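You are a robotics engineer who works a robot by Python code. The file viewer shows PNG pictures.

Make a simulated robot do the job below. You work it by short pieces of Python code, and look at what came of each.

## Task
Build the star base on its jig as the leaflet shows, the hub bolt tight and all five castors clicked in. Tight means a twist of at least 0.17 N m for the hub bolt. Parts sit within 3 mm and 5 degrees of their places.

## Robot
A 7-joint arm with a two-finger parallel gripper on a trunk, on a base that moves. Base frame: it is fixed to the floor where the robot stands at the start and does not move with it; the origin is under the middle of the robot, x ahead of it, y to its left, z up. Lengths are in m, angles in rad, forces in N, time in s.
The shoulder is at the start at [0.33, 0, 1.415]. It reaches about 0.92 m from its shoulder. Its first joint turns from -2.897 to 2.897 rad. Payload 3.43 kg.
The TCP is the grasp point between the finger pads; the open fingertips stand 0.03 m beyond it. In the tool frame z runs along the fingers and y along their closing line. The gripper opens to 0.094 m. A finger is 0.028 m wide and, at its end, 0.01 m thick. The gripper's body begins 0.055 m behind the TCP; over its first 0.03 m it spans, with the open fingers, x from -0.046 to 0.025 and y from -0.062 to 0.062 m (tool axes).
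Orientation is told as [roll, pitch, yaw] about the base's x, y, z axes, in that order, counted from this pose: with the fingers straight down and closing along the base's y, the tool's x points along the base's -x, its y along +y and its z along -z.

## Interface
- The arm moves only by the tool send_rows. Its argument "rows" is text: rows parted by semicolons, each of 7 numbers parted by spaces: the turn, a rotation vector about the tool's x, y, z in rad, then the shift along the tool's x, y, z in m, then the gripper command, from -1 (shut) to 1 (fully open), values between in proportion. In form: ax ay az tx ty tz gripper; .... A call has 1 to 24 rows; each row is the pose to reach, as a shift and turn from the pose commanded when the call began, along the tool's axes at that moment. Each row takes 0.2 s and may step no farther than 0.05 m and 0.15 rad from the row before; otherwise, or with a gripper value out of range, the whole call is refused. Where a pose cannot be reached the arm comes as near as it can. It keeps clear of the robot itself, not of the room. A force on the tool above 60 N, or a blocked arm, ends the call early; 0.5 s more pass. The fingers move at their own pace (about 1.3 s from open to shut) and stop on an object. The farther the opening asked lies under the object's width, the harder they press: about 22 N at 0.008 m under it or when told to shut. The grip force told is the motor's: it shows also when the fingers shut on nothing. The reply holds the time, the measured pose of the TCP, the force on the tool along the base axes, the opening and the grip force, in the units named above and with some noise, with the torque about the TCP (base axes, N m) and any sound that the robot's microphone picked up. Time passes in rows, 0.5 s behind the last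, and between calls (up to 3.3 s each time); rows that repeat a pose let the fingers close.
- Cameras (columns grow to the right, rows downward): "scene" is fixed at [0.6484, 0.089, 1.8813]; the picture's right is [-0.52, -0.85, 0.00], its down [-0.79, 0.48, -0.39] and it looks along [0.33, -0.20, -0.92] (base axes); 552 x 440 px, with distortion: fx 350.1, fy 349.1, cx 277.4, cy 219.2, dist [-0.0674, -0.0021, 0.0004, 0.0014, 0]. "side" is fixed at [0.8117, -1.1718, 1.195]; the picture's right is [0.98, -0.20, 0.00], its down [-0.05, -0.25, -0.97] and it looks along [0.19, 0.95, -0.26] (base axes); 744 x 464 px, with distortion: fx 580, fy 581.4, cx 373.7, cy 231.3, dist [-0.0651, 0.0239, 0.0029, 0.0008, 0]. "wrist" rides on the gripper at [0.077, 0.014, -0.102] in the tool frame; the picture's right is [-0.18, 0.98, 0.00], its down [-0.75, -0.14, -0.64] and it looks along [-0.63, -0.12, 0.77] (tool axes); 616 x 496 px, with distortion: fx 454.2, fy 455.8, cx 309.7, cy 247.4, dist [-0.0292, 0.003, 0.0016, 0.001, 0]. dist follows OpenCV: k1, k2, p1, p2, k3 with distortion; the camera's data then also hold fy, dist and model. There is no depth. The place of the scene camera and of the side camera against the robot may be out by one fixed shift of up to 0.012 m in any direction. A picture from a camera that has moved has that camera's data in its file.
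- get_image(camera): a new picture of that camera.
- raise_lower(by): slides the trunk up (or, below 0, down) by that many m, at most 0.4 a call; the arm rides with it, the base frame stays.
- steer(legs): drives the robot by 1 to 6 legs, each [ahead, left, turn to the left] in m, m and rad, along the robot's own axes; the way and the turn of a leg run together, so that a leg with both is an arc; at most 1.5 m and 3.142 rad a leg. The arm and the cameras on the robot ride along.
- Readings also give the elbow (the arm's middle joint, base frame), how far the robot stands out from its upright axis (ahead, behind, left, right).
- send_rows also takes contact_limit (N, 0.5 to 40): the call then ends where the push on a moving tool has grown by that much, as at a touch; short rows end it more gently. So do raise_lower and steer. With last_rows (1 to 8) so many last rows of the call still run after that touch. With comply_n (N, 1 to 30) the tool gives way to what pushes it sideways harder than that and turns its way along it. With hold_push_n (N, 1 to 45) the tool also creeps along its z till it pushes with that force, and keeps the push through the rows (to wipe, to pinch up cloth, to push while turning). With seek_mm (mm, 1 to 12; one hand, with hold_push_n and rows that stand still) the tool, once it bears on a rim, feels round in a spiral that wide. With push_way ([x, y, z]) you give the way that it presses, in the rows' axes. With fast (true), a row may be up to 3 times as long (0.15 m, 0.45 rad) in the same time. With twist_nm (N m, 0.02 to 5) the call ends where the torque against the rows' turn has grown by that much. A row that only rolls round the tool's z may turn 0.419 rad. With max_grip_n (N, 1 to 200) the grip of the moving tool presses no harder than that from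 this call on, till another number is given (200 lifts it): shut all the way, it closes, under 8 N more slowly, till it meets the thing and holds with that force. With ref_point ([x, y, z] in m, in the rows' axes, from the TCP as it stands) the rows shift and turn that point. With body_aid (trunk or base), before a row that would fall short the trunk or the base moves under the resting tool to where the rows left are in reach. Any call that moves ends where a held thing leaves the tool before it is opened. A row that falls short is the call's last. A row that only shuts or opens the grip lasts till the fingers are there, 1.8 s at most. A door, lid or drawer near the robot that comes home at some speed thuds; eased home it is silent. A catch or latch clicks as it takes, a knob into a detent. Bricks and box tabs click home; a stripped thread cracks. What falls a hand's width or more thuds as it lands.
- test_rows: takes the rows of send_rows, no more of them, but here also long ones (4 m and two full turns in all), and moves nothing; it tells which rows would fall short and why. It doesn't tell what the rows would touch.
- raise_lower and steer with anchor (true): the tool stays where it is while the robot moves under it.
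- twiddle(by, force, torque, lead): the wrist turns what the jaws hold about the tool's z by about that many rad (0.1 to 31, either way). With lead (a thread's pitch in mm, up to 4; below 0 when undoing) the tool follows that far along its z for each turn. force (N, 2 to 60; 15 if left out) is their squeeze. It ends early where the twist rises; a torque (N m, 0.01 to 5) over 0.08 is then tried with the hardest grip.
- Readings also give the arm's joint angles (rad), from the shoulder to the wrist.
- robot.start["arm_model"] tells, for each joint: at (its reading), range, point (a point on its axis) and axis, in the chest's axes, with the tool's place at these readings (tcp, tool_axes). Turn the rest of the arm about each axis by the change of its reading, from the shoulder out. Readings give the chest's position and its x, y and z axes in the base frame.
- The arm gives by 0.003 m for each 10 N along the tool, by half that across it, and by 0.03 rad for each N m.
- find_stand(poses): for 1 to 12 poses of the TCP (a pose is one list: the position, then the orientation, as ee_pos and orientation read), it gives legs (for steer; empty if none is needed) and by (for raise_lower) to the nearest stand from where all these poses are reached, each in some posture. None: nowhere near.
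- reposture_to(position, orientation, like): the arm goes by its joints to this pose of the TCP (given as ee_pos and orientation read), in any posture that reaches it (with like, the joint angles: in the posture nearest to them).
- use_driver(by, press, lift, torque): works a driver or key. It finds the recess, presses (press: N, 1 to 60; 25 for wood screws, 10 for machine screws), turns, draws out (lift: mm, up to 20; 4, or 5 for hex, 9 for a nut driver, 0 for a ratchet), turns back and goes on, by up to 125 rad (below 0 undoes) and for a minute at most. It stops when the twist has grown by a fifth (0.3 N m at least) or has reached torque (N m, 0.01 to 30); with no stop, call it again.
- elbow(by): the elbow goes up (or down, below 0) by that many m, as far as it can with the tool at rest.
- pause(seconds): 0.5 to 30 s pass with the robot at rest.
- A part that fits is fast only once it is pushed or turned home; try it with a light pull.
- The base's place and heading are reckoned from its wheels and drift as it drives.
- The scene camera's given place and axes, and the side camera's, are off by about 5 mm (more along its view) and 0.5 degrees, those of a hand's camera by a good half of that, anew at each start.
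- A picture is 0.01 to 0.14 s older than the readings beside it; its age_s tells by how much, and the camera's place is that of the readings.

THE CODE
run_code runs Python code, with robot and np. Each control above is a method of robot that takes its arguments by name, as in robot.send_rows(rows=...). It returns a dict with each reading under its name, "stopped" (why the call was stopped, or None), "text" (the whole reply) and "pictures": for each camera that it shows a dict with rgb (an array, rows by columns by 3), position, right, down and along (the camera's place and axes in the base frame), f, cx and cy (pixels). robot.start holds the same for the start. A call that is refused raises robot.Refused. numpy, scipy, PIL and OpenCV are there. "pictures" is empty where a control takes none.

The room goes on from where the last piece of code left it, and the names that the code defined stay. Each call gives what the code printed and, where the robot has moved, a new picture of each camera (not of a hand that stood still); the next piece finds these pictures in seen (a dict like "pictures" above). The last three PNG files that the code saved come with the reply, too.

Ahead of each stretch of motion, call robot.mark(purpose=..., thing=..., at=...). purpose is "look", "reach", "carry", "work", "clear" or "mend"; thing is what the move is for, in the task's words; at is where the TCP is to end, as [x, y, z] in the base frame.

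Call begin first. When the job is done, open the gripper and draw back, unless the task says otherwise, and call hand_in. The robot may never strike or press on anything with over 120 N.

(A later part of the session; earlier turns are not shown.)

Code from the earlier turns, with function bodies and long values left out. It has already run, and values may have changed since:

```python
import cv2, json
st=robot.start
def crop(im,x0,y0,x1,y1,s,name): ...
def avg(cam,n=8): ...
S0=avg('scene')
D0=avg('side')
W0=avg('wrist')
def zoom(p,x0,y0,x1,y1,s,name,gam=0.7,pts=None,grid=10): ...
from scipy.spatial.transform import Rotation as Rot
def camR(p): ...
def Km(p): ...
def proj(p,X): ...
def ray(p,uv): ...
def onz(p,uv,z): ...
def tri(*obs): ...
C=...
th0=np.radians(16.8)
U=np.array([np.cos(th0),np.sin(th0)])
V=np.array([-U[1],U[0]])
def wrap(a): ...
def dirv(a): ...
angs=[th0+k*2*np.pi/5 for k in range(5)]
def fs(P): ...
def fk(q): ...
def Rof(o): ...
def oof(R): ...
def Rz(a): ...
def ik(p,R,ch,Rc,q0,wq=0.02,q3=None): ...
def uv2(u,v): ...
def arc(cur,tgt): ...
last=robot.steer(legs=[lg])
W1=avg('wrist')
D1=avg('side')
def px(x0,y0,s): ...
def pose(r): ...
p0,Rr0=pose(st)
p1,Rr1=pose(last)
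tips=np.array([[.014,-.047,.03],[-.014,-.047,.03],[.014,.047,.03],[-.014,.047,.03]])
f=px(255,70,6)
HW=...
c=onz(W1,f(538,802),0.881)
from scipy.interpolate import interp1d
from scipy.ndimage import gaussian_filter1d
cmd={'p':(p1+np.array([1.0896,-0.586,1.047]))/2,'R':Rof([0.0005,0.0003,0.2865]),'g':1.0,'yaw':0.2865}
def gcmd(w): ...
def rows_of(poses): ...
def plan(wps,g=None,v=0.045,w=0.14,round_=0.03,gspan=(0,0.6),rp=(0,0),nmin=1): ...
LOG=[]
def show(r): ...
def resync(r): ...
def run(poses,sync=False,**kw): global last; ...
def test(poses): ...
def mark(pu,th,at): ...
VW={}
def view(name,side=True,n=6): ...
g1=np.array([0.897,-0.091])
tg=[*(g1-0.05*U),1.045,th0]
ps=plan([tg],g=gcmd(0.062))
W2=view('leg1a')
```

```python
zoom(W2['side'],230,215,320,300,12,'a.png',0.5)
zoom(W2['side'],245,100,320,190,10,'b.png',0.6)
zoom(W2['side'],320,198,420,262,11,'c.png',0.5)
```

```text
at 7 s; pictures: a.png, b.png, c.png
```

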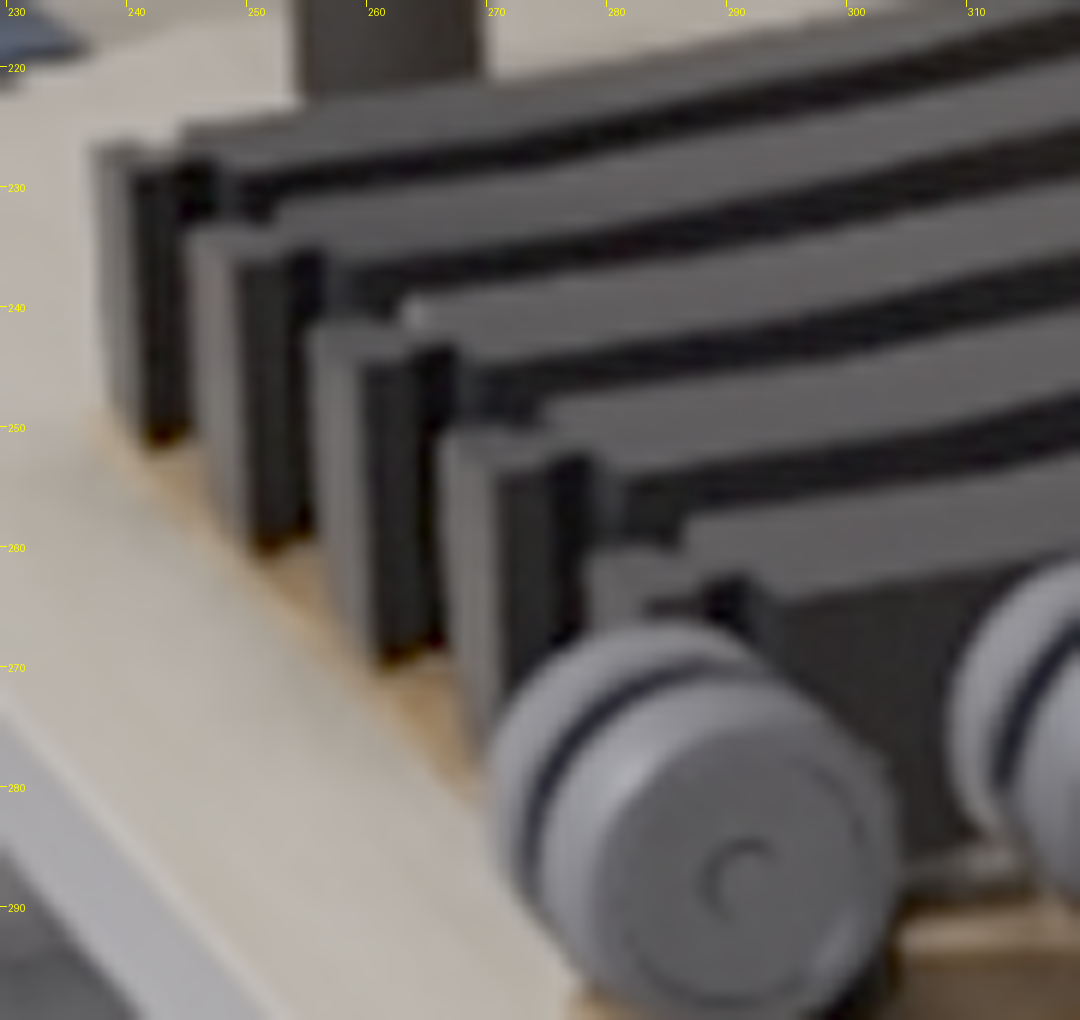

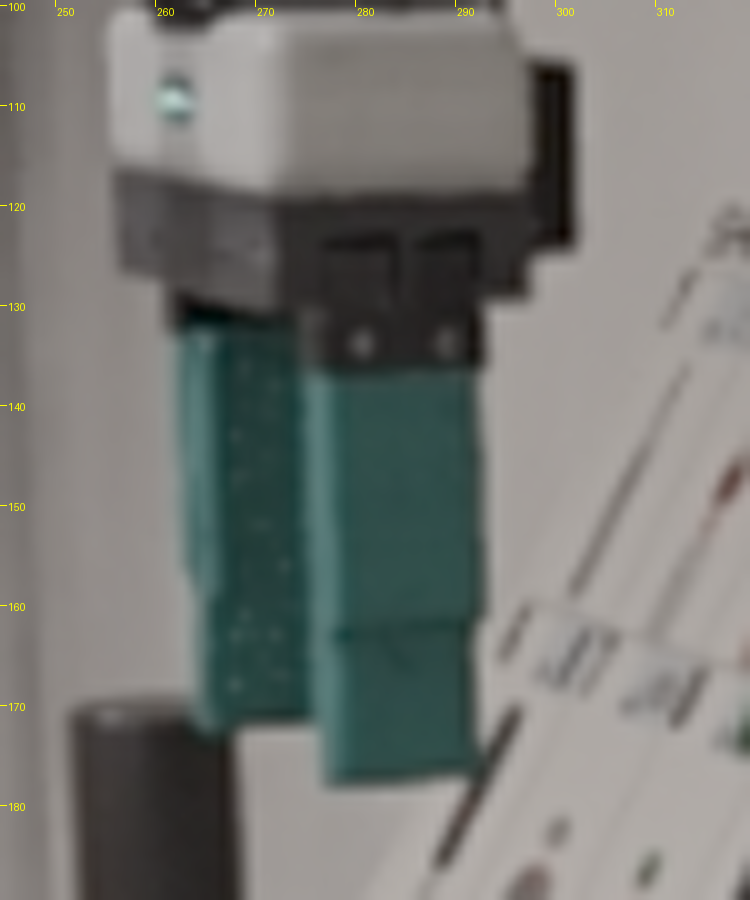

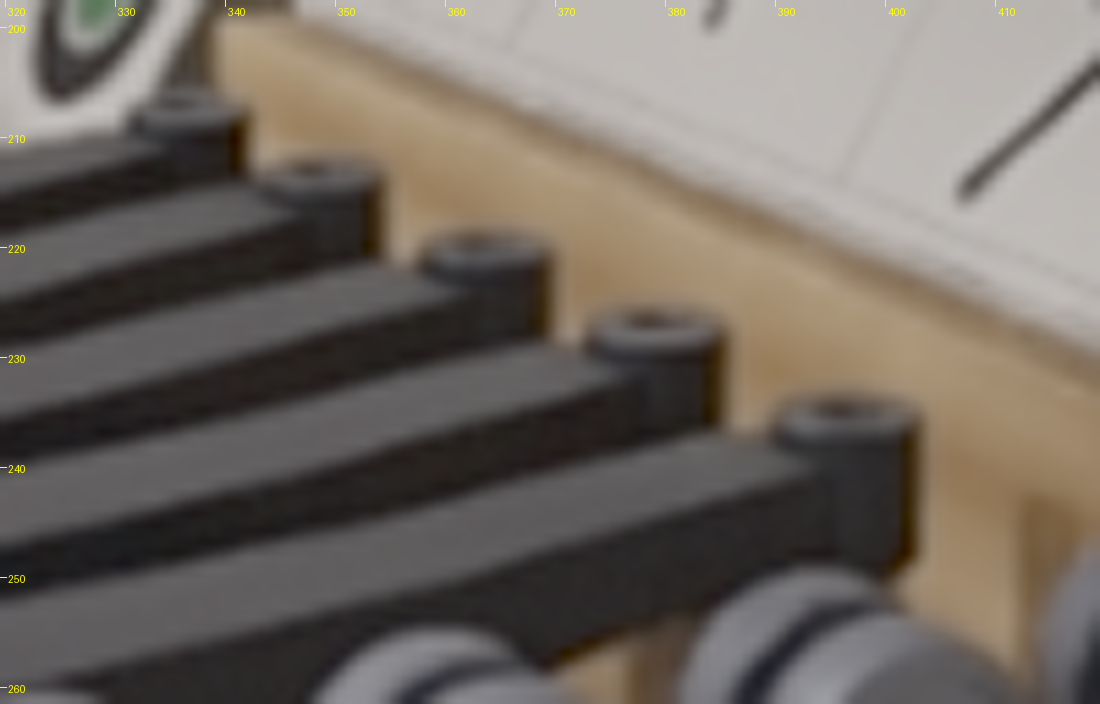

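```python
def orth(M): u,s,vt=np.linalg.svd(M); return u@vt
W0['rd']={k:v for k,v in st.items() if k!='pictures'};W0['side']=D0;VW['start']=W0
MR0=orth(sum(camR(w)@pose(w['rd'])[1] for w in VW.values()));MT0=np.mean([pose(w['rd'])[1].T@(w['position']-pose(w['rd'])[0]) for w in VW.values()],0);print(MT0,MR0)
def fkw(r):
    a,b,_,_=fk(r['joint angles']);Rc=orth(np.array(r['chest axes']).T); return np.array(r['chest position'])+Rc@a,Rc@b
for k,w in VW.items():
    p,R=pose(w['rd']);pf,Rf=fkw(w['rd']);Rw=camR(w).T@MR0;pw=w['position']-Rw@MT0
    print(k,'fk-read',((pf-p)*1e3).round(1),(Rot.from_matrix(Rf@R.T).as_rotvec()*1e3).round(1),'cam-read',((pw-p)*1e3).round(1),(Rot.from_matrix(Rw@R.T).as_rotvec()*1e3).round(1))
def toolmeas(w):
    p,R=pose(w['rd']);Rw=camR(w).T@MR0;pw=w['position']-Rw@MT0;pf,Rf=fkw(w['rd'])
    return (p+pw+pf)/3,orth(R+Rw+Rf)
def rv(v): return cv2.Rodrigues(np.asarray(v,float))[0]
PAR={};OBS=[]
def par(n,x0,sig): x0=np.array(x0,float).ravel();PAR[n]={'x0':x0,'x':x0.copy(),'s':np.broadcast_to(np.array(sig,float),x0.shape).copy()}
par('mount',np.zeros(6),[.003]*3+[.006]*3);par('side',np.zeros(6),[.015]*3+[.012]*3);par('scene',np.zeros(6),[.015]*3+[.012]*3)
par('odo0',np.zeros(3),[.01,.01,.01])
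def addview(n,odo=None):
    VW[n]['tm']=toolmeas(VW[n]);VW[n]['odo']=odo;par('v_'+n,np.zeros(6),[.0004]*3+[.001]*3)
class G(dict):
    def __getitem__(s,k): s.used.add(k); return dict.__getitem__(s,k)
def cur():
    g=G({k:v['x'] for k,v in PAR.items()});g.used=set();return g
def toolpose(x,n):
    p,R=VW[n]['tm'];d=x['v_'+n];p=p+d[:3];R=rv(d[3:])@R
    if VW[n]['odo']:
        o=x[VW[n]['odo']];c=np.array([1.0,-0.45,0]);Q=rv([0,0,o[2]]);p=Q@(p-c)+c+[o[0],o[1],0];R=Q@R
    return p,R
def mkcam(base,pos,M): 
    d={k:base[k] for k in('f','fy','cx','cy','dist')};d.update(position=pos,right=M[0],down=M[1],along=M[2]);return d
def wcam(x,p,R): m=x['mount'];return mkcam(W0,p+R@(MT0+m[:3]),MR0@rv(m[3:]).T@R.T)
def cam(x,n):
    if n in('side','scene'):
        b=D0 if n=='side' else S0;d=x[n];return mkcam(b,b['position']+d[:3],camR(b)@rv(d[3:]).T)
    if n=='tool': return wcam(x,np.zeros(3),np.eye(3))
    return wcam(x,*toolpose(x,n))
def ob(tag,c,fn,uv,s=0.5): 
    OBS[:]=[o for o in OBS if not(o[0]==tag and o[1]==c)];OBS.append((tag,c,fn,np.atleast_2d(np.array(uv,float)),s))
def res1(x,o):
    if o[1] is None: return np.ravel((o[2](x)-o[3])/o[4])
    return ((proj(cam(x,o[1]),np.atleast_2d(o[2](x)))-o[3])/o[4]).ravel()
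def solve(it=6,rep=2.0):
    names=list(PAR);off=dict(zip(names,np.cumsum([0]+[len(PAR[n]['x']) for n in names])));N=sum(len(PAR[n]['x']) for n in names)
    S=np.concatenate([PAR[n]['s'] for n in names]);X0=np.concatenate([PAR[n]['x0'] for n in names])
    for _ in range(it):
        X=np.concatenate([PAR[n]['x'] for n in names]);H=np.diag(1/S**2);b=(X-X0)/S**2
        for o in OBS:
            x=cur();r=res1(x,o);idx=[];J=[]
            for n in list(x.used):
                base=PAR[n]['x']
                for j in range(len(base)):
                    y=base.copy();y[j]+=1e-6;x[n]=y;J.append((res1(x,o)-r)/1e-6);idx.append(off[n]+j)
                x[n]=base
            J=np.array(J).T;wt=1/np.maximum(1,np.abs(r)/2.5) if _>1 else np.ones(len(r))
            H[np.ix_(idx,idx)]+=J.T@(J*wt[:,None]);b[idx]+=J.T@(r*wt)
        Cv=np.linalg.inv(H);X=X-Cv@b
        for n in names: k=len(PAR[n]['x']);PAR[n]['x']=X[off[n]:off[n]+k];PAR[n]['sd']=np.sqrt(np.diag(Cv))[off[n]:off[n]+k]
    x=cur()
    for o in OBS:
        r=res1(x,o)
        if np.sqrt(np.mean(r**2))>rep: print('res',o[0],o[1],(r*o[4]).round(1))
def pp(*ns):
    for n in ns: print(n,(PAR[n]['x']*1000).round(1),'+-',(PAR[n]['sd']*1000).round(1))
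addview('start','odo0');addview('hub0');addview('leg1a')
def wpt(n,x0,*obs,s=0.6):
    if n not in PAR: par(n,x0,0.05)
    for c,uv in obs: ob(n,c,lambda x,n=n:x[n],uv,s)
# hub model
par('hub',[1.192,-0.552,0.879,np.radians(17.3)],0.05);par('hubd',[.044,.006,.0354,.0115,.0253,.066],0.01)
def hubpts(x,k):
    h=x['hub'];a,nw,r1,hw,r0,H=x['hubd']
    L=np.array([[a,-nw,0],[a,nw,0],[r1,-nw,0],[r1,nw,0],[r1,-hw,0],[r1,hw,0],[r0,-hw,0],[r0,hw,0],[a,a*np.tan(np.pi/5),0],[a,a*np.tan(np.pi/5),-H]])
    return L@rv([0,0,h[3]+k*2*np.pi/5]).T+h[:3]
def hubobs(c,f,D,s=0.5):
    ix=[(k,i) for k in D for i in D[k]];ob('hub',c,lambda x:np.array([hubpts(x,k)[i] for k,i in ix]),[f(*D[k][i]) for k,i in ix],s)
Dd={k:{i:q for i,q in enumerate(L) if q} for k,L in HW.items()}
for k,q in zip([2,1,0,4,3],[(462,383),(970,602),(841,1039),(348,1118),(80,756)]):Dd[k][8]=q
Dd[2][9]=(440,137);Dd[1][9]=(876,333);Dd[3][9]=(114,474)
hubobs('hub0',px(255,70,6),Dd);ob('hubhole','hub0',lambda x:x['hub'][:3],px(255,70,6)(538,802))
hubobs('side',px(510,305,8),{1:{8:(171,143)},2:{8:(228,322),9:(189,722)},3:{8:(672,402),9:(625,820),0:(407,345),1:(489,366),6:(387,292),7:(541,319)},4:{8:(843,261),1:(775,315),0:(744,342)},0:{8:(525,114)}},0.7)
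ob('hubhole','side',lambda x:x['hub'][:3],(570,334.4));ob('hubhole','scene',lambda x:x['hub'][:3],(356.8,124.3))
wpt('plate',[.925,-.28,.803],('scene',(333.6,228.6)),('side',(335,320.8)),('start',(388,306.7)),('leg1a',px(20,0,5)(319,507)),s=0.8)
wpt('bolt',[.915,-.41,.828],('scene',(369.1,209.8)),('side',(339.8,341)),('start',(270.5,332.8)),s=1.)
# legs: origin = top middle of the tenon's end face
par('legd',[.0105,.009,.005,.0185,.019,.056,.249,.019],0.01);par('legz',[0.856],0.02)
def legloc(x):
    hw,hl,nw,nl,bw,H,L,dz=x['legd']
    return np.array([[0,-hw,0],[0,hw,0],[hl,-hw,0],[hl,hw,0],[hl,-nw,0],[hl,nw,0],[nl,-nw,0],[nl,nw,0],[nl,-bw,0],[nl,bw,0],[0,-hw,-H],[0,hw,-H],[L,0,dz],[hl/2,0,0]])
def legpts(x,i): l=x['leg%d'%i];return legloc(x)@rv([0,0,l[2]]).T+[l[0],l[1],x['legz'][0]]
def legobs(i,c,D,s=0.6): ix=list(D);ob('leg%d'%i,c,lambda x:legpts(x,i)[ix],[D[j] for j in ix],s)
for i in range(1,6): par('leg%d'%i,[*(np.array([0.85,-0.105])+V*0.075*(i-1)),th0],0.05)
f=px(270,0,6)
legobs(1,'leg1a',{**{j:f(*q) for j,q in {0:(129,217),1:(354,171),2:(146,316),3:(367,270),4:(203,305),5:(317,282),6:(218,400),7:(331,376),8:(80,428),9:(473,349),10:(141,91),11:(341,49)}.items()},12:(362.5,326)})
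legobs(2,'leg1a',{j:f(*q) for j,q in {0:(857,63),1:(1094,14),2:(861,171),3:(1097,122),4:(918,159),5:(1038,135),6:(921,258),7:(1040,235),8:(775,288),9:(1192,203)}.items()})
f=px(230,215,12);f2=px(320,198,11)
legobs(1,'side',{0:f(640,598),1:f(584,552),8:f(780,603),9:f(686,516),12:f2(845,412)})
legobs(2,'side',{0:f(496,470),1:f(438,428),12:f2(654,324)})
legobs(3,'side',{0:f(360,361),1:f(308,324),10:f(376,673),12:f2(484,243)})
legobs(4,'side',{0:f(237,261),1:f(186,228),10:f(252,560),12:f2(320,170)})
legobs(5,'side',{0:f(129,173),1:f(90,143),10:f(143,452),12:f2(186,102)})
for i,(h_,t_) in enumerate([((242.9,217.1),(301.5,271.5)),((225.6,233.4),(285.3,288.8)),((208.1,250.4),(268,307.7)),((190,268.8),(250.6,327)),((171.8,286.4),(232.3,347.3))]): legobs(i+1,'scene',{12:h_,13:t_})
# tool-fixed points
par('scr',[.024,.028,.047,-.065],0.01);par('tip',[.0135,0.,.03],[.001,.001,.001]);par('fscr',[.007,.015,-.043],0.01)
def scr(x): a=x['scr'];return np.array([[a[0],y,a[3]] for y in(-a[2],-a[1],a[1],a[2])])
def tipp(x,g): a=x['tip'];return np.array([[sx*a[0],sy*(g/2+a[1]),a[2]] for sy in(-1,1) for sx in(1,-1)])
def fscr(x,g,sy): a=x['fscr'];return np.array([[sx*a[0],sy*(g/2+a[1]),a[2]] for sx in(1,-1)])
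def t2w(x,n,L): p,R=toolpose(x,n);return L@R.T+p
f=px(0,0,2)
ob('scr','tool',scr,[f(57,826),f(272,804),f(874,738),f(1151,706)],1.0)
ob('tip94','tool',lambda x:tipp(x,.094),[f(319,335),f(377,463),f(917,227),f(915,383)],1.5)
f=px(100,0,2.4);ob('tip62','tool',lambda x:tipp(x,.0623)[:3],[f(253,379),f(311,541),f(735,295)],1.5)
f=px(420,80,6)
ob('scr_hub0','side',lambda x:t2w(x,'hub0',scr(x)),[f(620,470),f(548,457),f(391,428),f(333,416)],0.6)
ob('fscr_hub0','side',lambda x:t2w(x,'hub0',fscr(x,.094,-1)),[f(790,575),f(855,569)],0.5)
ob('tip_hub0','side',lambda x:t2w(x,'hub0',tipp(x,.094)[2:]),[f(333,891),f(441,874)],0.8)
f=px(245,100,10)
ob('fscr_leg1a','side',lambda x:t2w(x,'leg1a',fscr(x,.0623,-1)),[f(362,344),f(447,343)],0.5)
ob('tip_leg1a','side',lambda x:t2w(x,'leg1a',tipp(x,.0623)[2:3]),[f(222,731)],0.8)
f=px(0,0,4)
ob('fscr_start','side',lambda x:t2w(x,'start',fscr(x,.094,-1)),[f(375,615),f(424,613)],0.5)
ob('tip_start','side',lambda x:t2w(x,'start',tipp(x,.094)[3:]),[f(539,781)],0.8)
solve(8,1.2);pp('mount','side','scene','odo0','hub','hubd','legd','legz','leg1','leg2','leg3','leg4','leg5','plate','bolt','scr','tip','fscr')
```

```text
[ 0.0776  0.0141 -0.1016] [[-0.1841  0.9829  0.0018]
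 [-0.7532 -0.1399 -0.6428]
 [-0.6316 -0.1197  0.766 ]]
hub0 fk-read [-0.8 -0.   1.1] [ 0.7 -0.9 -0.7] cam-read [-0.1 -0.2  0.6] [-1.1 -0.3 -1. ]
leg1a fk-read [-1.2 -0.5 -0.2] [-3.3 -1.   2.3] cam-read [ 0.4 -0.2 -0.4] [-1.6  0.5  1.6]
start fk-read [ 0.4  0.9 -0.7] [ 0.4 -1.1  0.6] cam-read [-0.2  0.4 -0.2] [ 2.5 -0.9 -0.6]
mount [ 0.3  0.3  1.7 -2.2 -2.6  3.2] +- [0.6 0.3 1.1 1.5 2.  2.3]
side [ 9.6  1.7 -5.2 -3.5  1.   6.1] +- [2.9 2.4 1.9 1.6 1.6 2.7]
scene [ 7.3 -0.1  0.1  8.2 -1.2 13.4] +- [8.4 6.7 6.  6.3 8.3 2.7]
odo0 [ 4.1 -5.3 -3. ] +- [1.9 1.5 7.1]
hub [1198.  -549.9  869.9  301.3] +- [1.1 0.7 1.6 2.7]
hubd [45.6  6.3 36.7 11.9 26.3 71.2] +- [0.3 0.1 0.2 0.1 0.2 0.6]
legd [ 11.9  10.    6.1  19.9  21.5  56.8 254.   21.9] +- [0.1 0.2 0.1 0.2 0.2 0.8 1.1 0.8]
legz [845.6] +- [1.4]
leg1 [ 846.1 -104.   297.3] +- [0.7 0.6 3.1]
leg2 [823.9 -32.5 299.1] +- [0.7 0.7 5.5]
leg3 [802.3  38.8 298.7] +- [1.  1.9 8.3]
leg4 [779.5 109.1 309.8] +- [1.1 2.1 8.3]
leg5 [758.  180.7 301.5] +- [1.2 2.3 8.5]
plate [ 927.8 -277.1  794.3] +- [1.  1.1 1.6]
bolt [ 917.4 -410.2  820.2] +- [1.4 1.6 1.8]
scr [ 24.6  21.4  39.1 -64.2] +- [0.6 0.2 0.4 1.1]
tip [13.7  0.8 29.8] +- [0.2 0.3 0.9]
fscr [  7.6  15.7 -48.7] +- [0.3 0.8 1.1]
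at 7 s; pictures: none, as the robot has not moved
```

```python
l=PAR['leg1']['x'];tg=[*(l[:2]+0.026*dirv(l[2])),0.893,l[2]]
ps=plan([tg]);mark('reach','first leg',tg);run(ps);W3=view('leg1b');addview('leg1b')
x=cur();c=cam(x,'leg1b')
def legline(x,i,c):
    q=proj(c,legpts(x,i));return [q[[8,6,4,2,0,1,3,5,7,9]],q[[0,10,11,1]],q[12]]
zoom(W3,200,0,616,200,3,'a.png',0.5,pts=legline(x,1,c)+legline(x,2,c),grid=20)
```

```text
t 8.6 stop None | pos [0.8711, -0.0971, 0.8926] ori [0.004, 0.004, 0.291] F [0.5, 0.3, 0.5] T [-0.01, -0.02, 0.01] gap 0.0625 grip 0.1
  q [-1.695, 1.346, 2.337, 1.838, -1.059, -0.939, -0.412] elbow [0.6255, -0.0347, 1.3063] chest [0.7393, -0.3729, 1.415]
  >> joints allow a turn about the tool's z of: [0.873, -3.665]
  err mm [ 0.1 -0.7 -0.4] mrad [ 2.7  5.  -6.3]
at 9 s; pictures: scene, wrist, side, a.png
```

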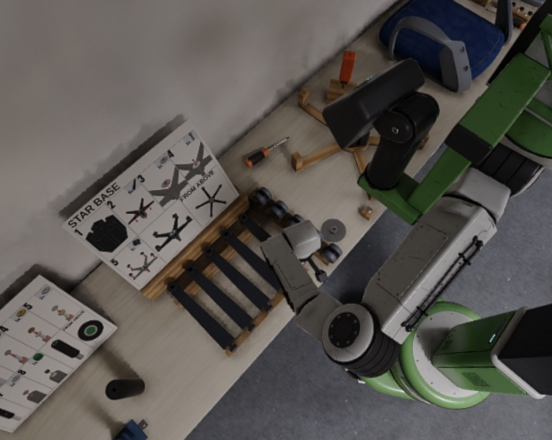

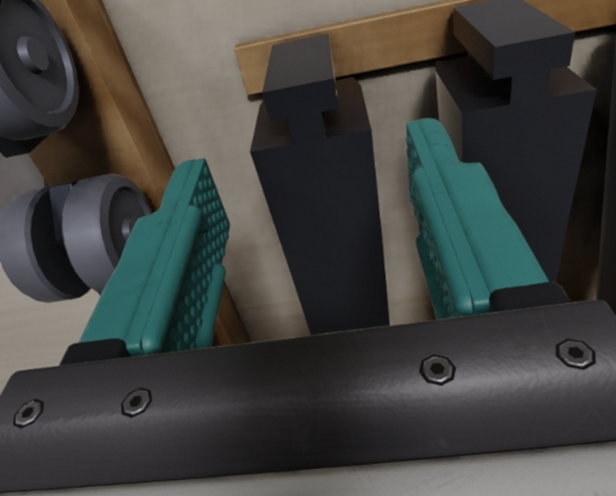

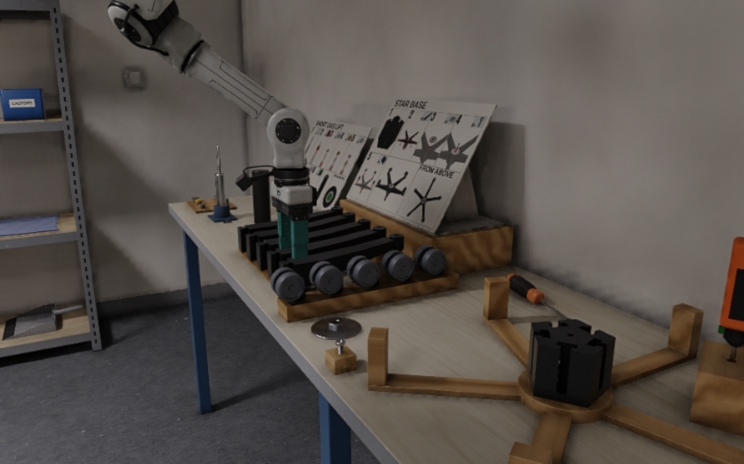

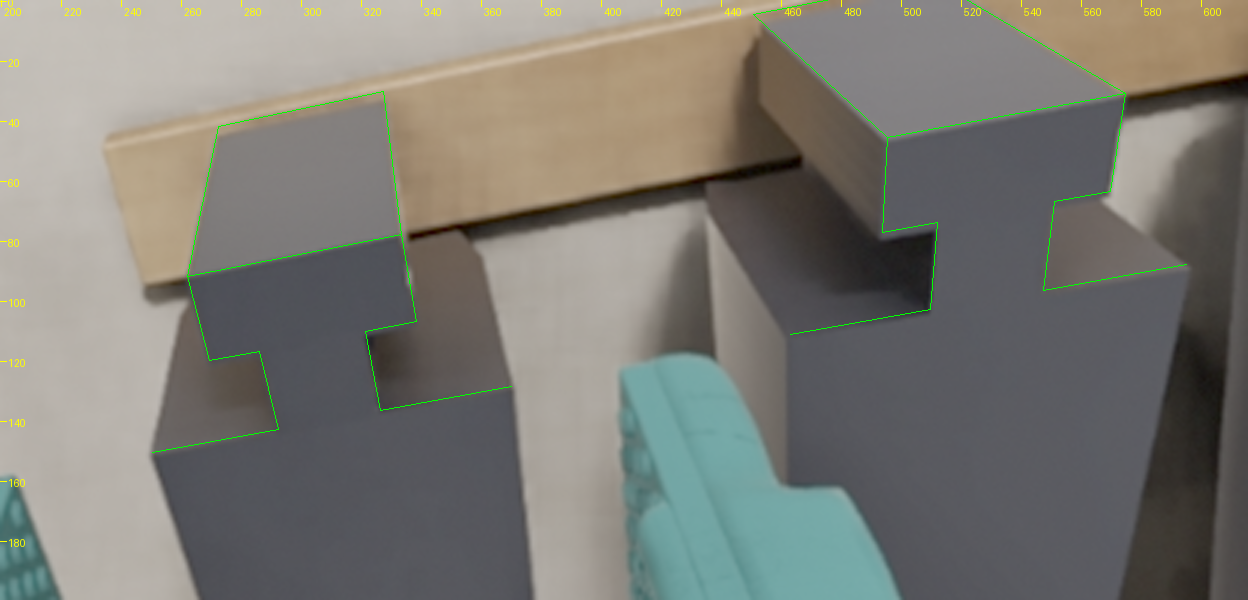

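```python
from scipy.ndimage import map_coordinates
def img(c): return (D0 if c=='side' else S0 if c=='scene' else VW[c])['f32']
def findedge(im,q,t,rng=3.,half=2.,mingrad=1.2):
    n=np.array([-t[1],t[0]]);s=np.arange(-rng-1.5,rng+1.51,0.1);a=np.linspace(-half,half,7)
    Q=q+s[:,None,None]*n+a[None,:,None]*t
    if Q[...,0].min()<0 or Q[...,1].min()<0 or Q[...,0].max()>im.shape[1]-1 or Q[...,1].max()>im.shape[0]-1: return None
    pr=np.stack([map_coordinates(im[...,k],[Q[...,1],Q[...,0]],order=1).mean(1) for k in range(3)],1)
    g=np.linalg.norm(gaussian_filter1d(pr,6,axis=0,order=1,mode='nearest'),axis=1)*10
    m=np.abs(s)<=rng;i=np.argmax(np.where(m,g,0))
    if g[i]<mingrad or abs(s[i])>rng-0.15: return None
    return q+s[i]*n,n,g[i]
def edgefind(im,c,segs,rng=3.,step=7,mask=None):
    ix=[];T=[];F=[];Nn=[]
    for j,(A,B) in enumerate(segs):
        a,b=proj(c,A),proj(c,B);L=np.linalg.norm(b-a)
        if L<6: continue
        k=max(1,min(int((L-4)/step),10))
        for t in (2+(np.arange(k)+.5)/k*(L-4))/L:
            X=A+(B-A)*t;q=proj(c,X);tt=proj(c,X+(B-A)*1e-3)-q;tt/=np.linalg.norm(tt)
            if mask is not None and not mask(q): continue
            e=findedge(im,q,tt,rng,half=min(2.5,(L-4)/k/2))
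            if e: ix.append(j);T.append(t);F.append(e[0]);Nn.append(e[1])
    return np.array(ix,int),np.array(T),np.array(F),np.array(Nn)
def edgeres(c,segs,E):
    ix,T,F,Nn=E;X=segs[ix,0]+(segs[ix,1]-segs[ix,0])*T[:,None];return ((proj(c,X)-F)*Nn).sum(1)
def edgeob(tag,cn,fn,rng=3.,s=0.5,mask=None,im=None):
    x=cur();E=edgefind(img(cn) if im is None else im,cam(x,cn),fn(x),rng,mask=mask)
    if len(E[0])==0: print('no edges',tag);return E
    ob(tag+'@'+cn,None,lambda x:edgeres(cam(x,cn),fn(x),E),np.zeros(len(E[0])),s);return E
def handmask(gap):
    x=cur();c=cam(x,'tool');m=np.zeros((496,616),np.uint8)
    for sy in(-1,1):
        for (z0,z1,th,w) in[(0.031,0.0,.011,.0145),(0.004,-.05,.019,.0165)]:
            B=np.array([[a*w,sy*(gap/2+b),z] for a in(-1,1) for b in(0,th) for z in(z0,z1)])
            cv2.fillConvexPoly(m,cv2.convexHull(proj(c,B).astype(np.int32)),1)
    cv2.fillConvexPoly(m,np.array([[0,372],[616,297],[616,496],[0,496]]),1)
    m=cv2.dilate(m,np.ones((9,9),np.uint8))
    fn=lambda q:0<=q[0]<615 and 0<=q[1]<495 and not m[int(q[1]),int(q[0])]
    fn.m=m;return fn
par('legs2',[0.018,0.003],[0.003,0.003]);par('legH',[0.054],0.005)
def legsegL(x):
    P_=legloc(x);w,dz=x['legs2'];H=x['legH'][0];P_[10:12,2]=-H
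    P_=np.r_[P_,[[0.10,-w,dz],[0.10,w,dz]]]
    return P_[np.array([(8,6),(6,4),(4,2),(2,0),(0,1),(1,3),(3,5),(5,7),(7,9),(0,10),(10,11),(11,1),(8,14),(9,15)])]
def legsegs(x,i): l=x['leg%d'%i];return legsegL(x)@rv([0,0,l[2]]).T+[l[0],l[1],x['legz'][0]]
def hubsegs(x):
    S=[]
    for k in range(5):
        P_=hubpts(x,k);prev=hubpts(x,(k-1)%5)[8]
        ch=[prev,P_[0],P_[2],P_[4],P_[6],P_[7],P_[5],P_[3],P_[1],P_[8]];S+=list(zip(ch[:-1],ch[1:]))
    return np.array(S)
def rescale(tag,c,s):
    for i,o in enumerate(OBS):
        if o[0]==tag and o[1]==c: OBS[i]=(*o[:4],s)
hm=handmask(.0623);EE=[]
for cn in('leg1a','leg1b'):
    for i in(1,2):
        E=edgeob('eleg%d'%i,cn,lambda x,i=i:legsegs(x,i),mask=hm)
        if cn=='leg1b':EE+=list(E[2])
edgeob('eleg3','leg1a',lambda x:legsegs(x,3),mask=hm,rng=5)
Eh=edgeob('ehub','hub0',hubsegs,rng=2)
rescale('hub','hub0',1.5);rescale('leg1','leg1a',1.2);rescale('leg2','leg1a',1.5)
solve(6,1.2);pp('mount','side','hub','hubd','legd','legs2','legH','legz','leg1','leg2','leg3','v_leg1a','v_leg1b')
x=cur();zoom(W3,200,0,616,330,3,'a.png',0.5,pts=EE,grid=20)
zoom(W1,255,120,430,270,6,'b.png',0.5,pts=list(Eh[2])+[proj(cam(x,'hub0'),s) for s in hubsegs(x)])
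```

```text
mount [ 0.4  0.6  1.7 -0.1 -3.1  4.4] +- [0.5 0.2 1.1 1.1 1.5 2.1]
side [10.7  1.7 -5.8 -3.1  0.4  7.2] +- [2.5 2.2 1.7 1.3 1.5 2.3]
hub [1198.  -550.5  870.4  302. ] +- [1.  0.6 1.5 2.8]
hubd [45.7  6.3 36.8 12.1 26.1 70.7] +- [0.2 0.1 0.2 0.1 0.2 0.7]
legd [ 12.   10.4   6.   20.1  21.9  57.3 253.9  21.9] +- [0.  0.1 0.  0.1 0.1 0.9 1.  0.8]
legs2 [20.2  1.2] +- [0.1 0.6]
legH [57.7] +- [0.5]
legz [845.8] +- [1.2]
leg1 [ 846.1 -104.4  300. ] +- [0.5 0.4 2.4]
leg2 [824.1 -33.  298.3] +- [0.5 0.4 2.8]
leg3 [802.   38.5 299.9] +- [0.6 0.6 4. ]
v_leg1a [ 0.1  0.2 -0.  -0.3  0.2 -0.3] +- [0.3 0.3 0.3 0.9 0.9 0.8]
v_leg1b [-0.1 -0.2 -0.  -0.3 -0.5 -0.2] +- [0.3 0.3 0.3 0.9 0.9 0.8]
at 9 s; pictures: a.png, b.png
```

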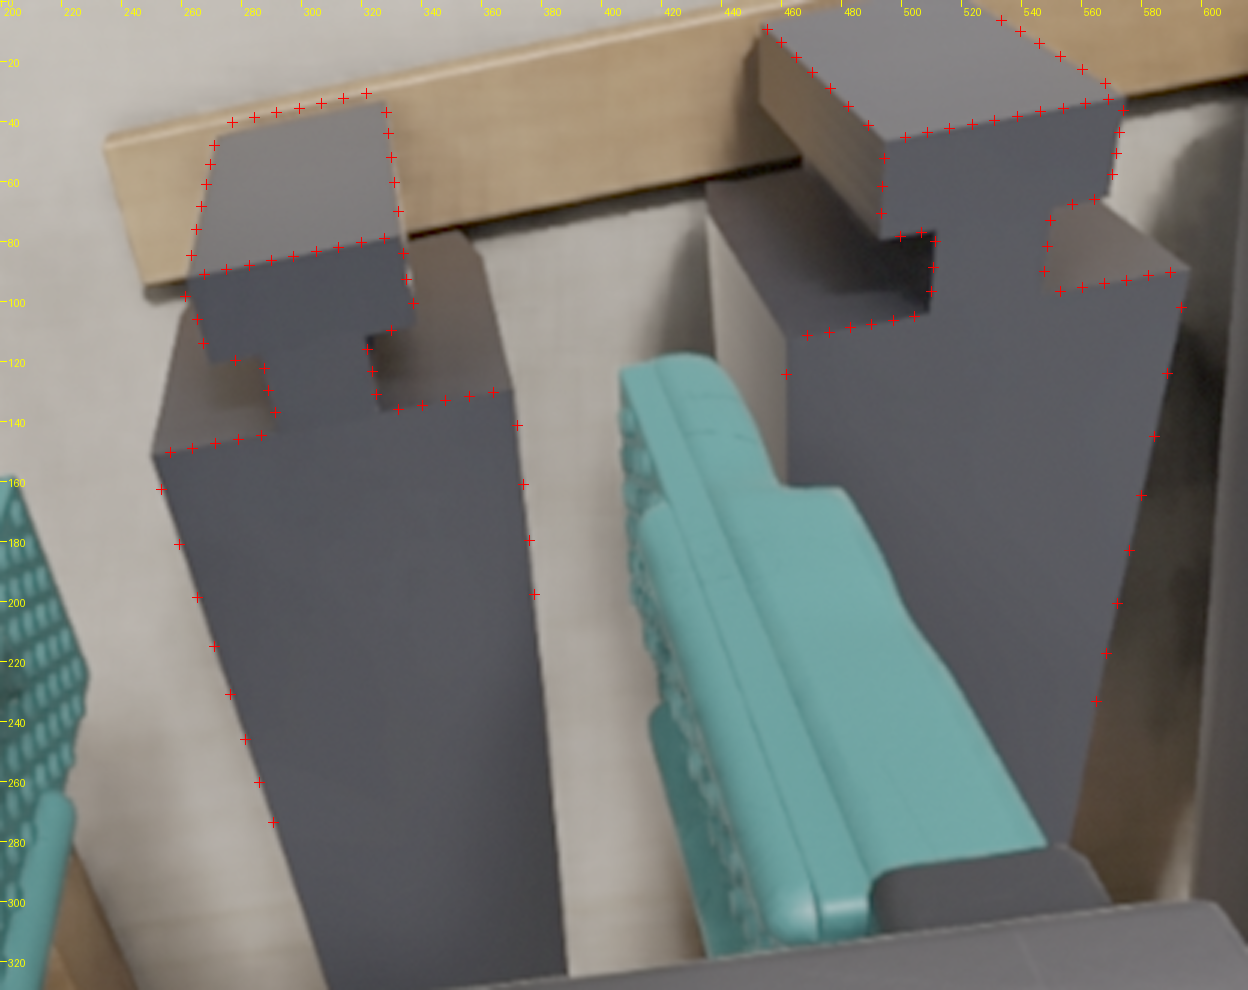

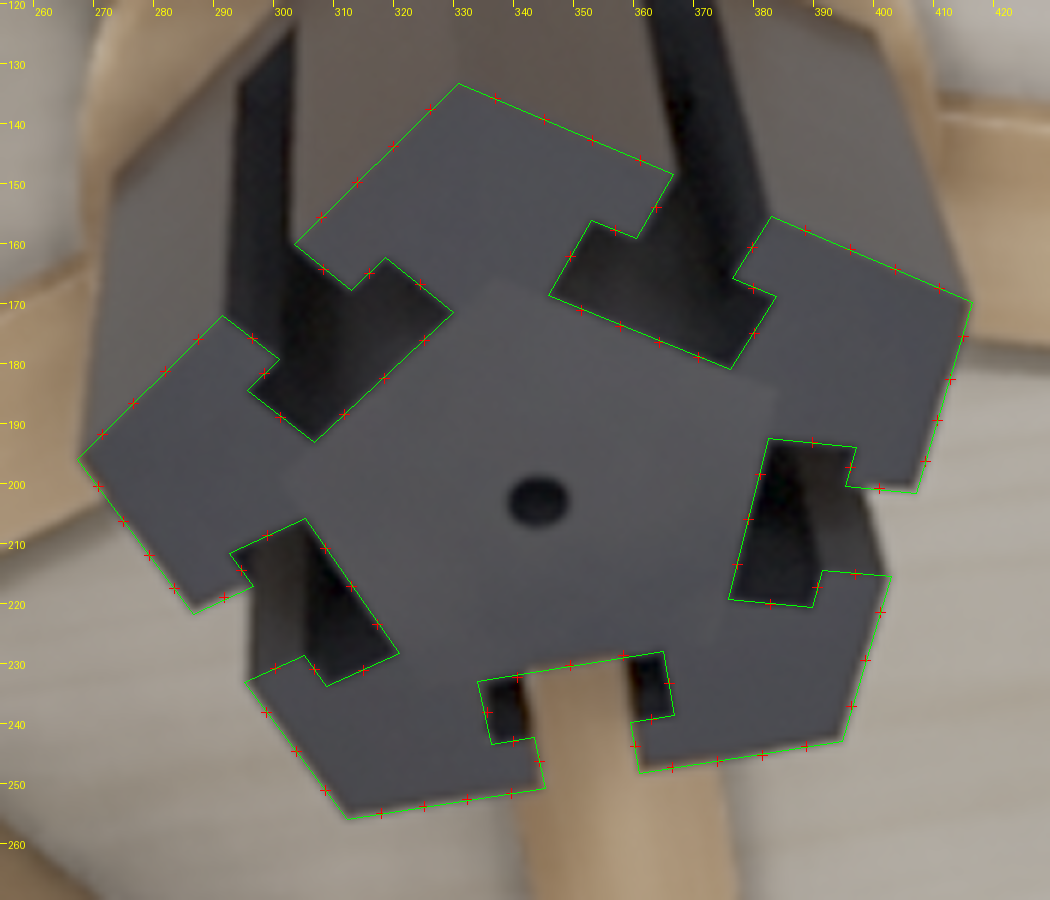

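```python
l=PAR['leg1']['x'];tg=[*(l[:2]+0.045*dirv(l[2])+[0,0.0005]),0.830,l[2]+0.005]
def hold(n=1,g=None,ps=None):
    b=ps[-1] if ps else (cmd['p'],cmd['R'],cmd['g'],cmd['yaw']); return [(b[0],b[1],b[2] if g is None else g,b[3])]*n
ps=plan([tg],v=0.03);ps+=hold(1,-1,ps);mark('reach','first leg',tg);run(ps);W4=view('leg1c');addview('leg1c')
x=cur();c=cam(x,'leg1c')
zoom(W4,130,0,616,330,2.5,'a.png',0.5,pts=legline(x,1,c)+legline(x,2,c),grid=20)
```

```text
t 11.5 stop None | pos [0.8905, -0.0907, 0.8303] ori [0.0, 0.004, 0.3] F [-0.1, -0.6, 0.5] T [0.04, 0.0, -0.01] gap 0.0476 grip 21.8
  q [-1.672, 1.176, 2.316, 1.627, -1.018, -0.927, -0.316] elbow [0.6403, -0.0533, 1.2491] chest [0.7394, -0.3728, 1.415]
  >> joints allow a turn about the tool's z of: [3.491, -3.665]
  err mm [ 1.4 -0.1  0.3] mrad [-1.2  3.8 -5. ]
at 12 s; pictures: scene, wrist, side, a.png
```

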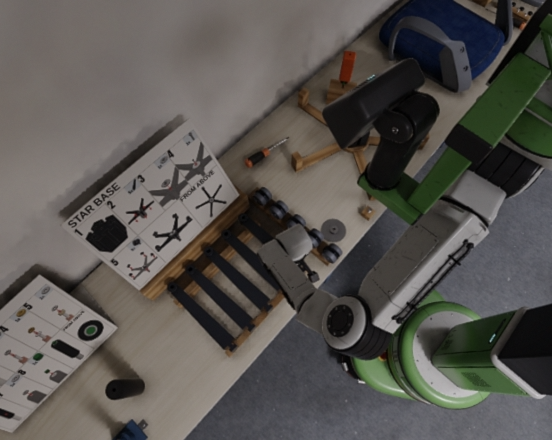

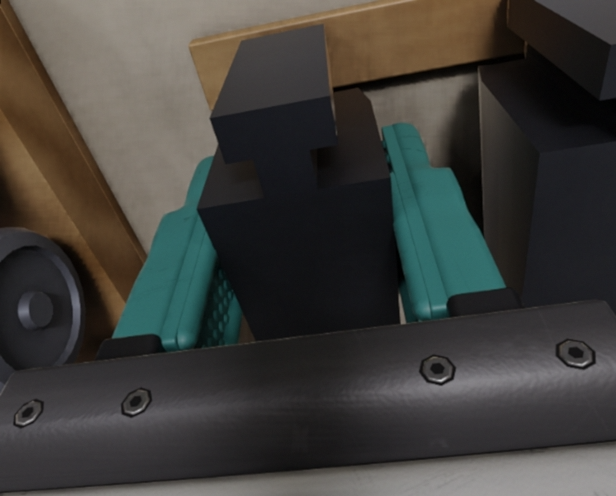

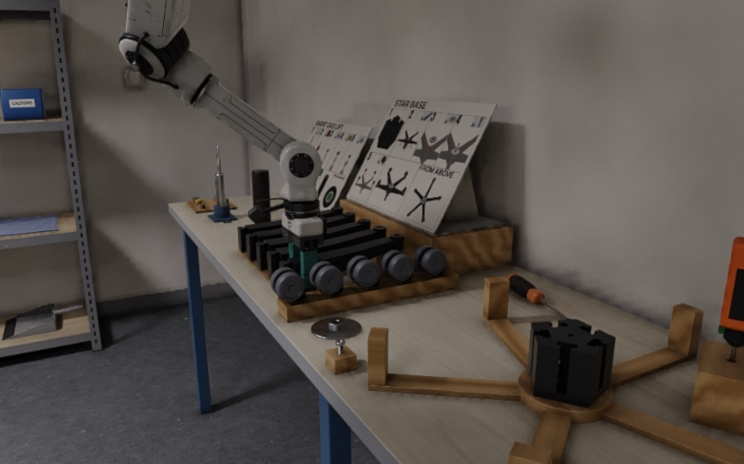

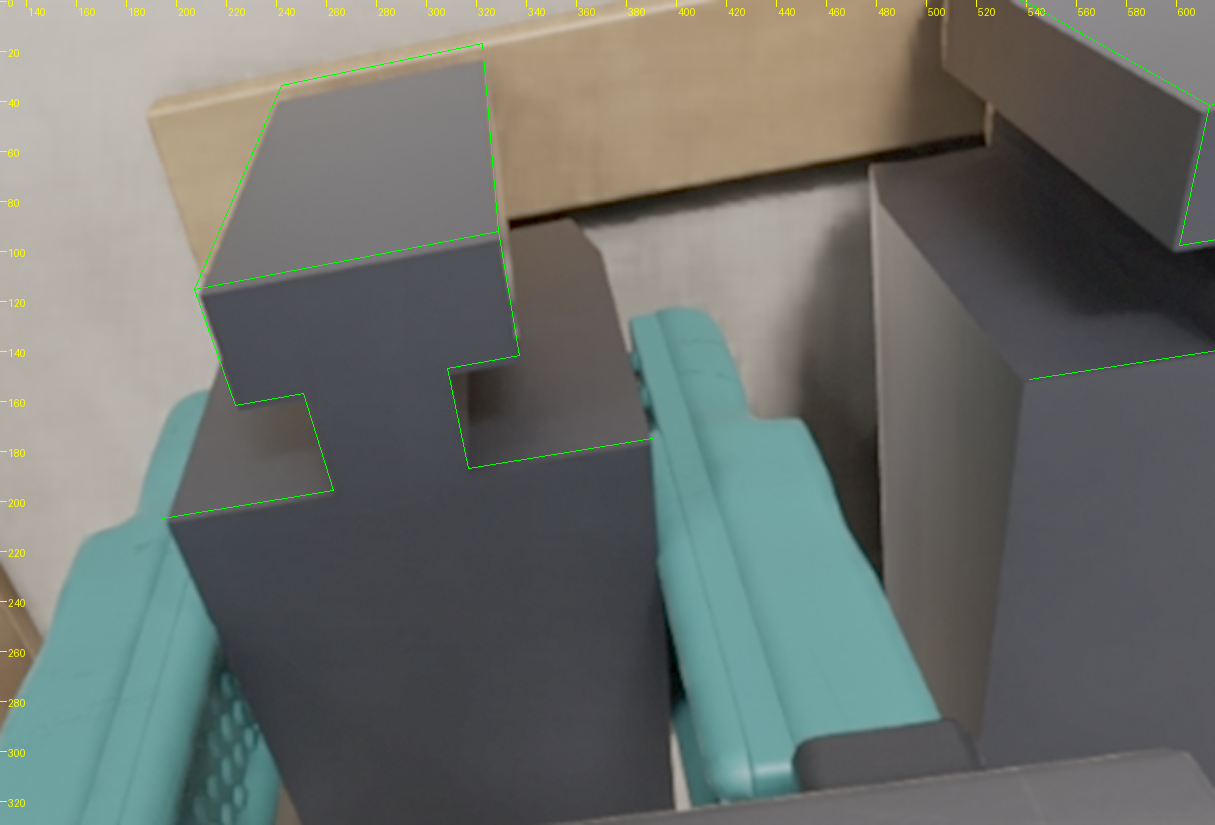

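```python
PAR['legH']['x'][:]=0.054
hm=handmask(.0623)
for cn in('leg1a','leg1b'):
    for i in(1,2): edgeob('eleg%d'%i,cn,lambda x,i=i:legsegs(x,i),mask=hm,rng=1.8)
edgeob('eleg1','leg1c',lambda x:legsegs(x,1)[:12],rng=4,s=0.8)
edgeob('eleg2','leg1c',lambda x:legsegs(x,2)[:12],rng=4,s=0.8)
solve(5,1.2);pp('mount','hub','legd','legH','legz','leg1','leg2')
tg=[*cmd['p'][:2],0.875,cmd['yaw']]
mark('carry','first leg',tg);run(plan([tg],v=0.02));W5=view('leg1d');addview('leg1d')
x=cur();c=cam(x,'leg1c')
zoom(W5,130,0,616,330,2.5,'a.png',0.5,pts=legline(x,1,c),grid=20)
```

```text
mount [ 0.7  0.6  1.6 -0.6 -4.4  4.6] +- [0.5 0.2 1.1 0.9 1.3 2.1]
hub [1198.5 -550.3  870.1  301.6] +- [0.9 0.6 1.5 2.8]
legd [ 12.   10.4   6.1  20.1  22.   57.3 254.3  22.1] +- [0.  0.1 0.  0.1 0.1 0.9 1.  0.8]
legH [57.4] +- [0.4]
legz [845.5] +- [1.1]
leg1 [ 846.4 -104.3  299.5] +- [0.5 0.3 2.3]
leg2 [824.2 -32.7 298.3] +- [0.5 0.4 2.7]
t 13.1 stop None | pos [0.889, -0.0902, 0.8759] ori [0.0, 0.003, 0.302] F [0.1, -0.2, -3.6] T [-0.08, 0.22, 0.01] gap 0.0476 grip 22.0
  q [-1.696, 1.258, 2.278, 1.758, -1.049, -0.991, -0.351] elbow [0.6292, -0.0479, 1.2762] chest [0.7394, -0.3728, 1.415]
  >> joints allow a turn about the tool's z of: [1.396, -3.665]
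  err mm [-0.1  0.4  0.9] mrad [-0.9  2.9 -3. ]
at 13 s; pictures: scene, wrist, side, a.png
```

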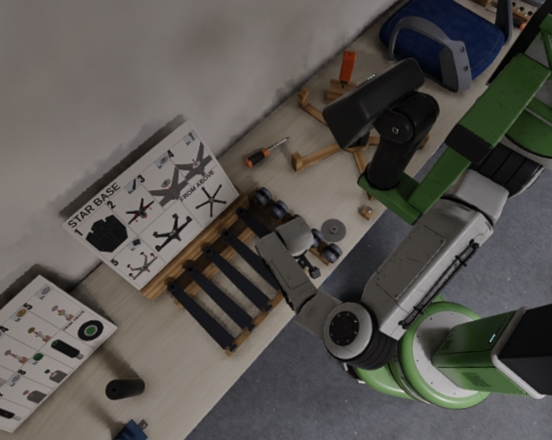

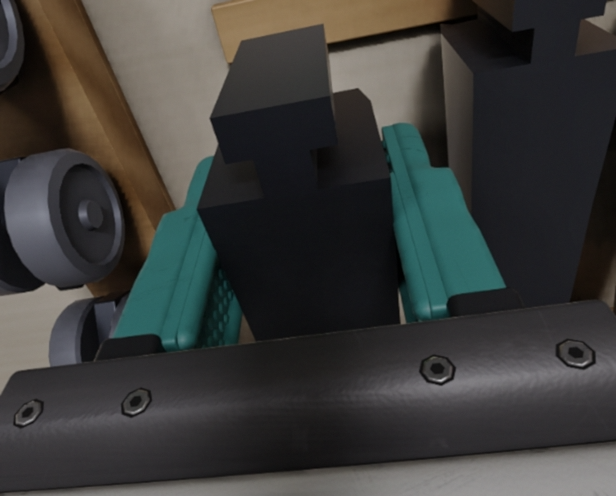

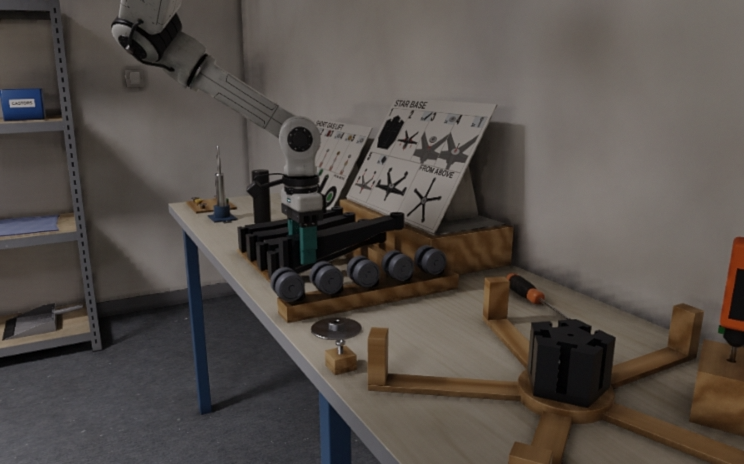

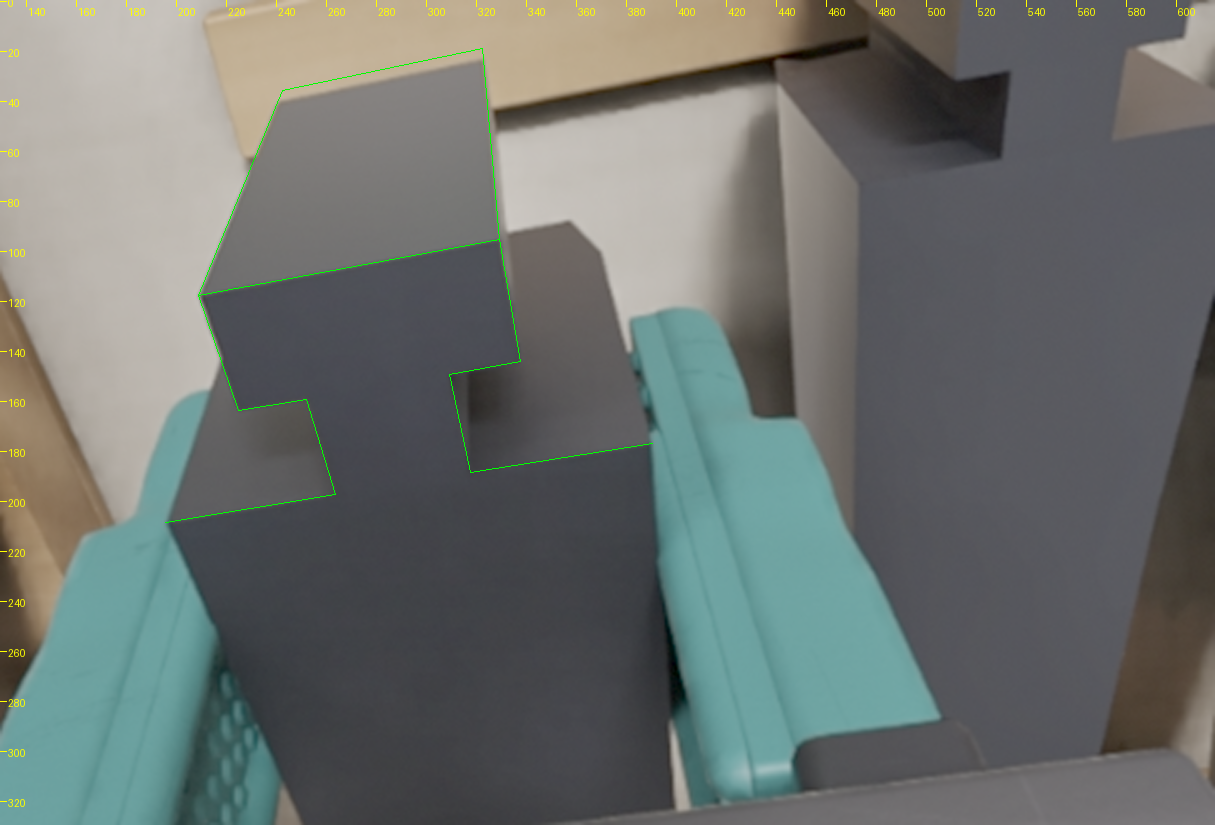

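```python
nb=[0,1,2,3,4,5,6,7,8,9,11,12,13]
PAR['legH']['x'][:]=0.0535
for cn in('leg1a','leg1b'):
    for i in(1,2): edgeob('eleg%d'%i,cn,lambda x,i=i:legsegs(x,i)[nb],mask=hm,rng=1.8)
edgeob('eleg1','leg1c',lambda x:legsegs(x,1)[:12],rng=2,s=0.8)
edgeob('eleg2','leg1d',lambda x:legsegs(x,2)[nb],rng=3,s=0.8,mask=handmask(.0476))
solve(5,1.2);pp('mount','hub','legd','legH','legz','leg1','leg2')
x=cur();SC=cam(x,'scene');SD=cam(x,'side')
dh,e=tri((SC,(342.2,86.3)),(SD,(731,360)));print(dh,e)
for z in(0.98,1.0,1.02):print(z,proj(SC,[*dh[:2],z]),proj(SD,[*dh[:2],z]))
for k in('postA','postB','postC'): X,e=tri((SC,C[k][0][1]),(SD,C[k][1][1]));d=X-x['hub'][:3];print(k,X,np.hypot(*d[:2]),np.degrees(np.arctan2(d[1],d[0])))
th0=0.300;U=dirv(th0);V=dirv(th0+np.pi/2)
for uv in[(280,104),(350,44)]:X=onz(SC,uv,0.78);print('rear',X[:2]@U,X[:2]@V)
X,e=tri((SC,(238.5,195.5)),(SD,(433.5,234)));print('leaflet',X,X[:2]@U,X[:2]@V,e)
X,e=tri((SC,(187,118)),(SD,(496,104)));print('leaflet top',X,X[:2]@U,X[:2]@V,e)
print(x['hub'][:2]@U,x['hub'][:2]@V,x['leg1'][:2]@U,x['leg1'][:2]@V)
c=cam(x,'leg1c');d=ray(c,(345,90));t=(x['leg1'][:2]@U+0.02-c['position'][:2]@U)/(d[:2]@U);print('body bottom',c['position']+t*d)
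zoom(W5['side'],270,195,420,290,7,'a.png',0.5,pts=[proj(SD,legpts(x,1)[12]+[0,0,0.045])])
```

```text
mount [ 0.7  0.7  1.5 -0.6 -4.1  4.8] +- [0.5 0.2 1.1 0.9 1.3 2.1]
hub [1198.5 -550.4  870.   301.4] +- [0.9 0.6 1.5 2.8]
legd [ 12.   10.4   6.1  20.1  22.   57.3 254.2  22.1] +- [0.  0.1 0.  0.1 0.1 0.9 0.9 0.8]
legH [53.] +- [0.4]
legz [845.4] +- [1.1]
leg1 [ 846.3 -104.5  299.5] +- [0.5 0.3 2.3]
leg2 [824.2 -32.8 297.7] +- [0.5 0.3 2.6]
[ 1.3854 -0.621   0.8505] [array([0. , 0.2]), array([ 0.6, -0.4])]
0.98 [347.999   60.0463] [749.1032 261.2598]
1.0 [348.9836  55.5294] [751.8667 245.2064]
1.02 [349.995   50.8856] [754.6434 228.919 ]
postA [ 0.9614 -0.4678  0.8573] 0.2510737050143128 160.80041773677596
postB [ 1.2022 -0.2961  0.8551] 0.25431721683450265 89.18282812370273
postC [ 1.4341 -0.4724  0.8547] 0.24812742332851434 18.315132246818255
rear 1.300620350374692 -0.8230747291266403
rear 1.3015752104987488 -1.286174987709805
leaflet [ 1.1625 -0.0542  0.8716] 1.0945873013801242 -0.3953660673635102 [array([-0.1, -0.3]), array([-0.4,  0.2])]
leaflet top [ 1.3072 -0.0066  1.1341] 1.2468662595099451 -0.39258181756524785 [array([0. , 0.1]), array([ 0.1, -0.1])]
0.9823527558694494 -0.8799648865721126 0.7776653991549765 -0.349898361796338
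body bottom [ 0.8609 -0.0839  0.7928]
at 13 s; pictures: a.png
```

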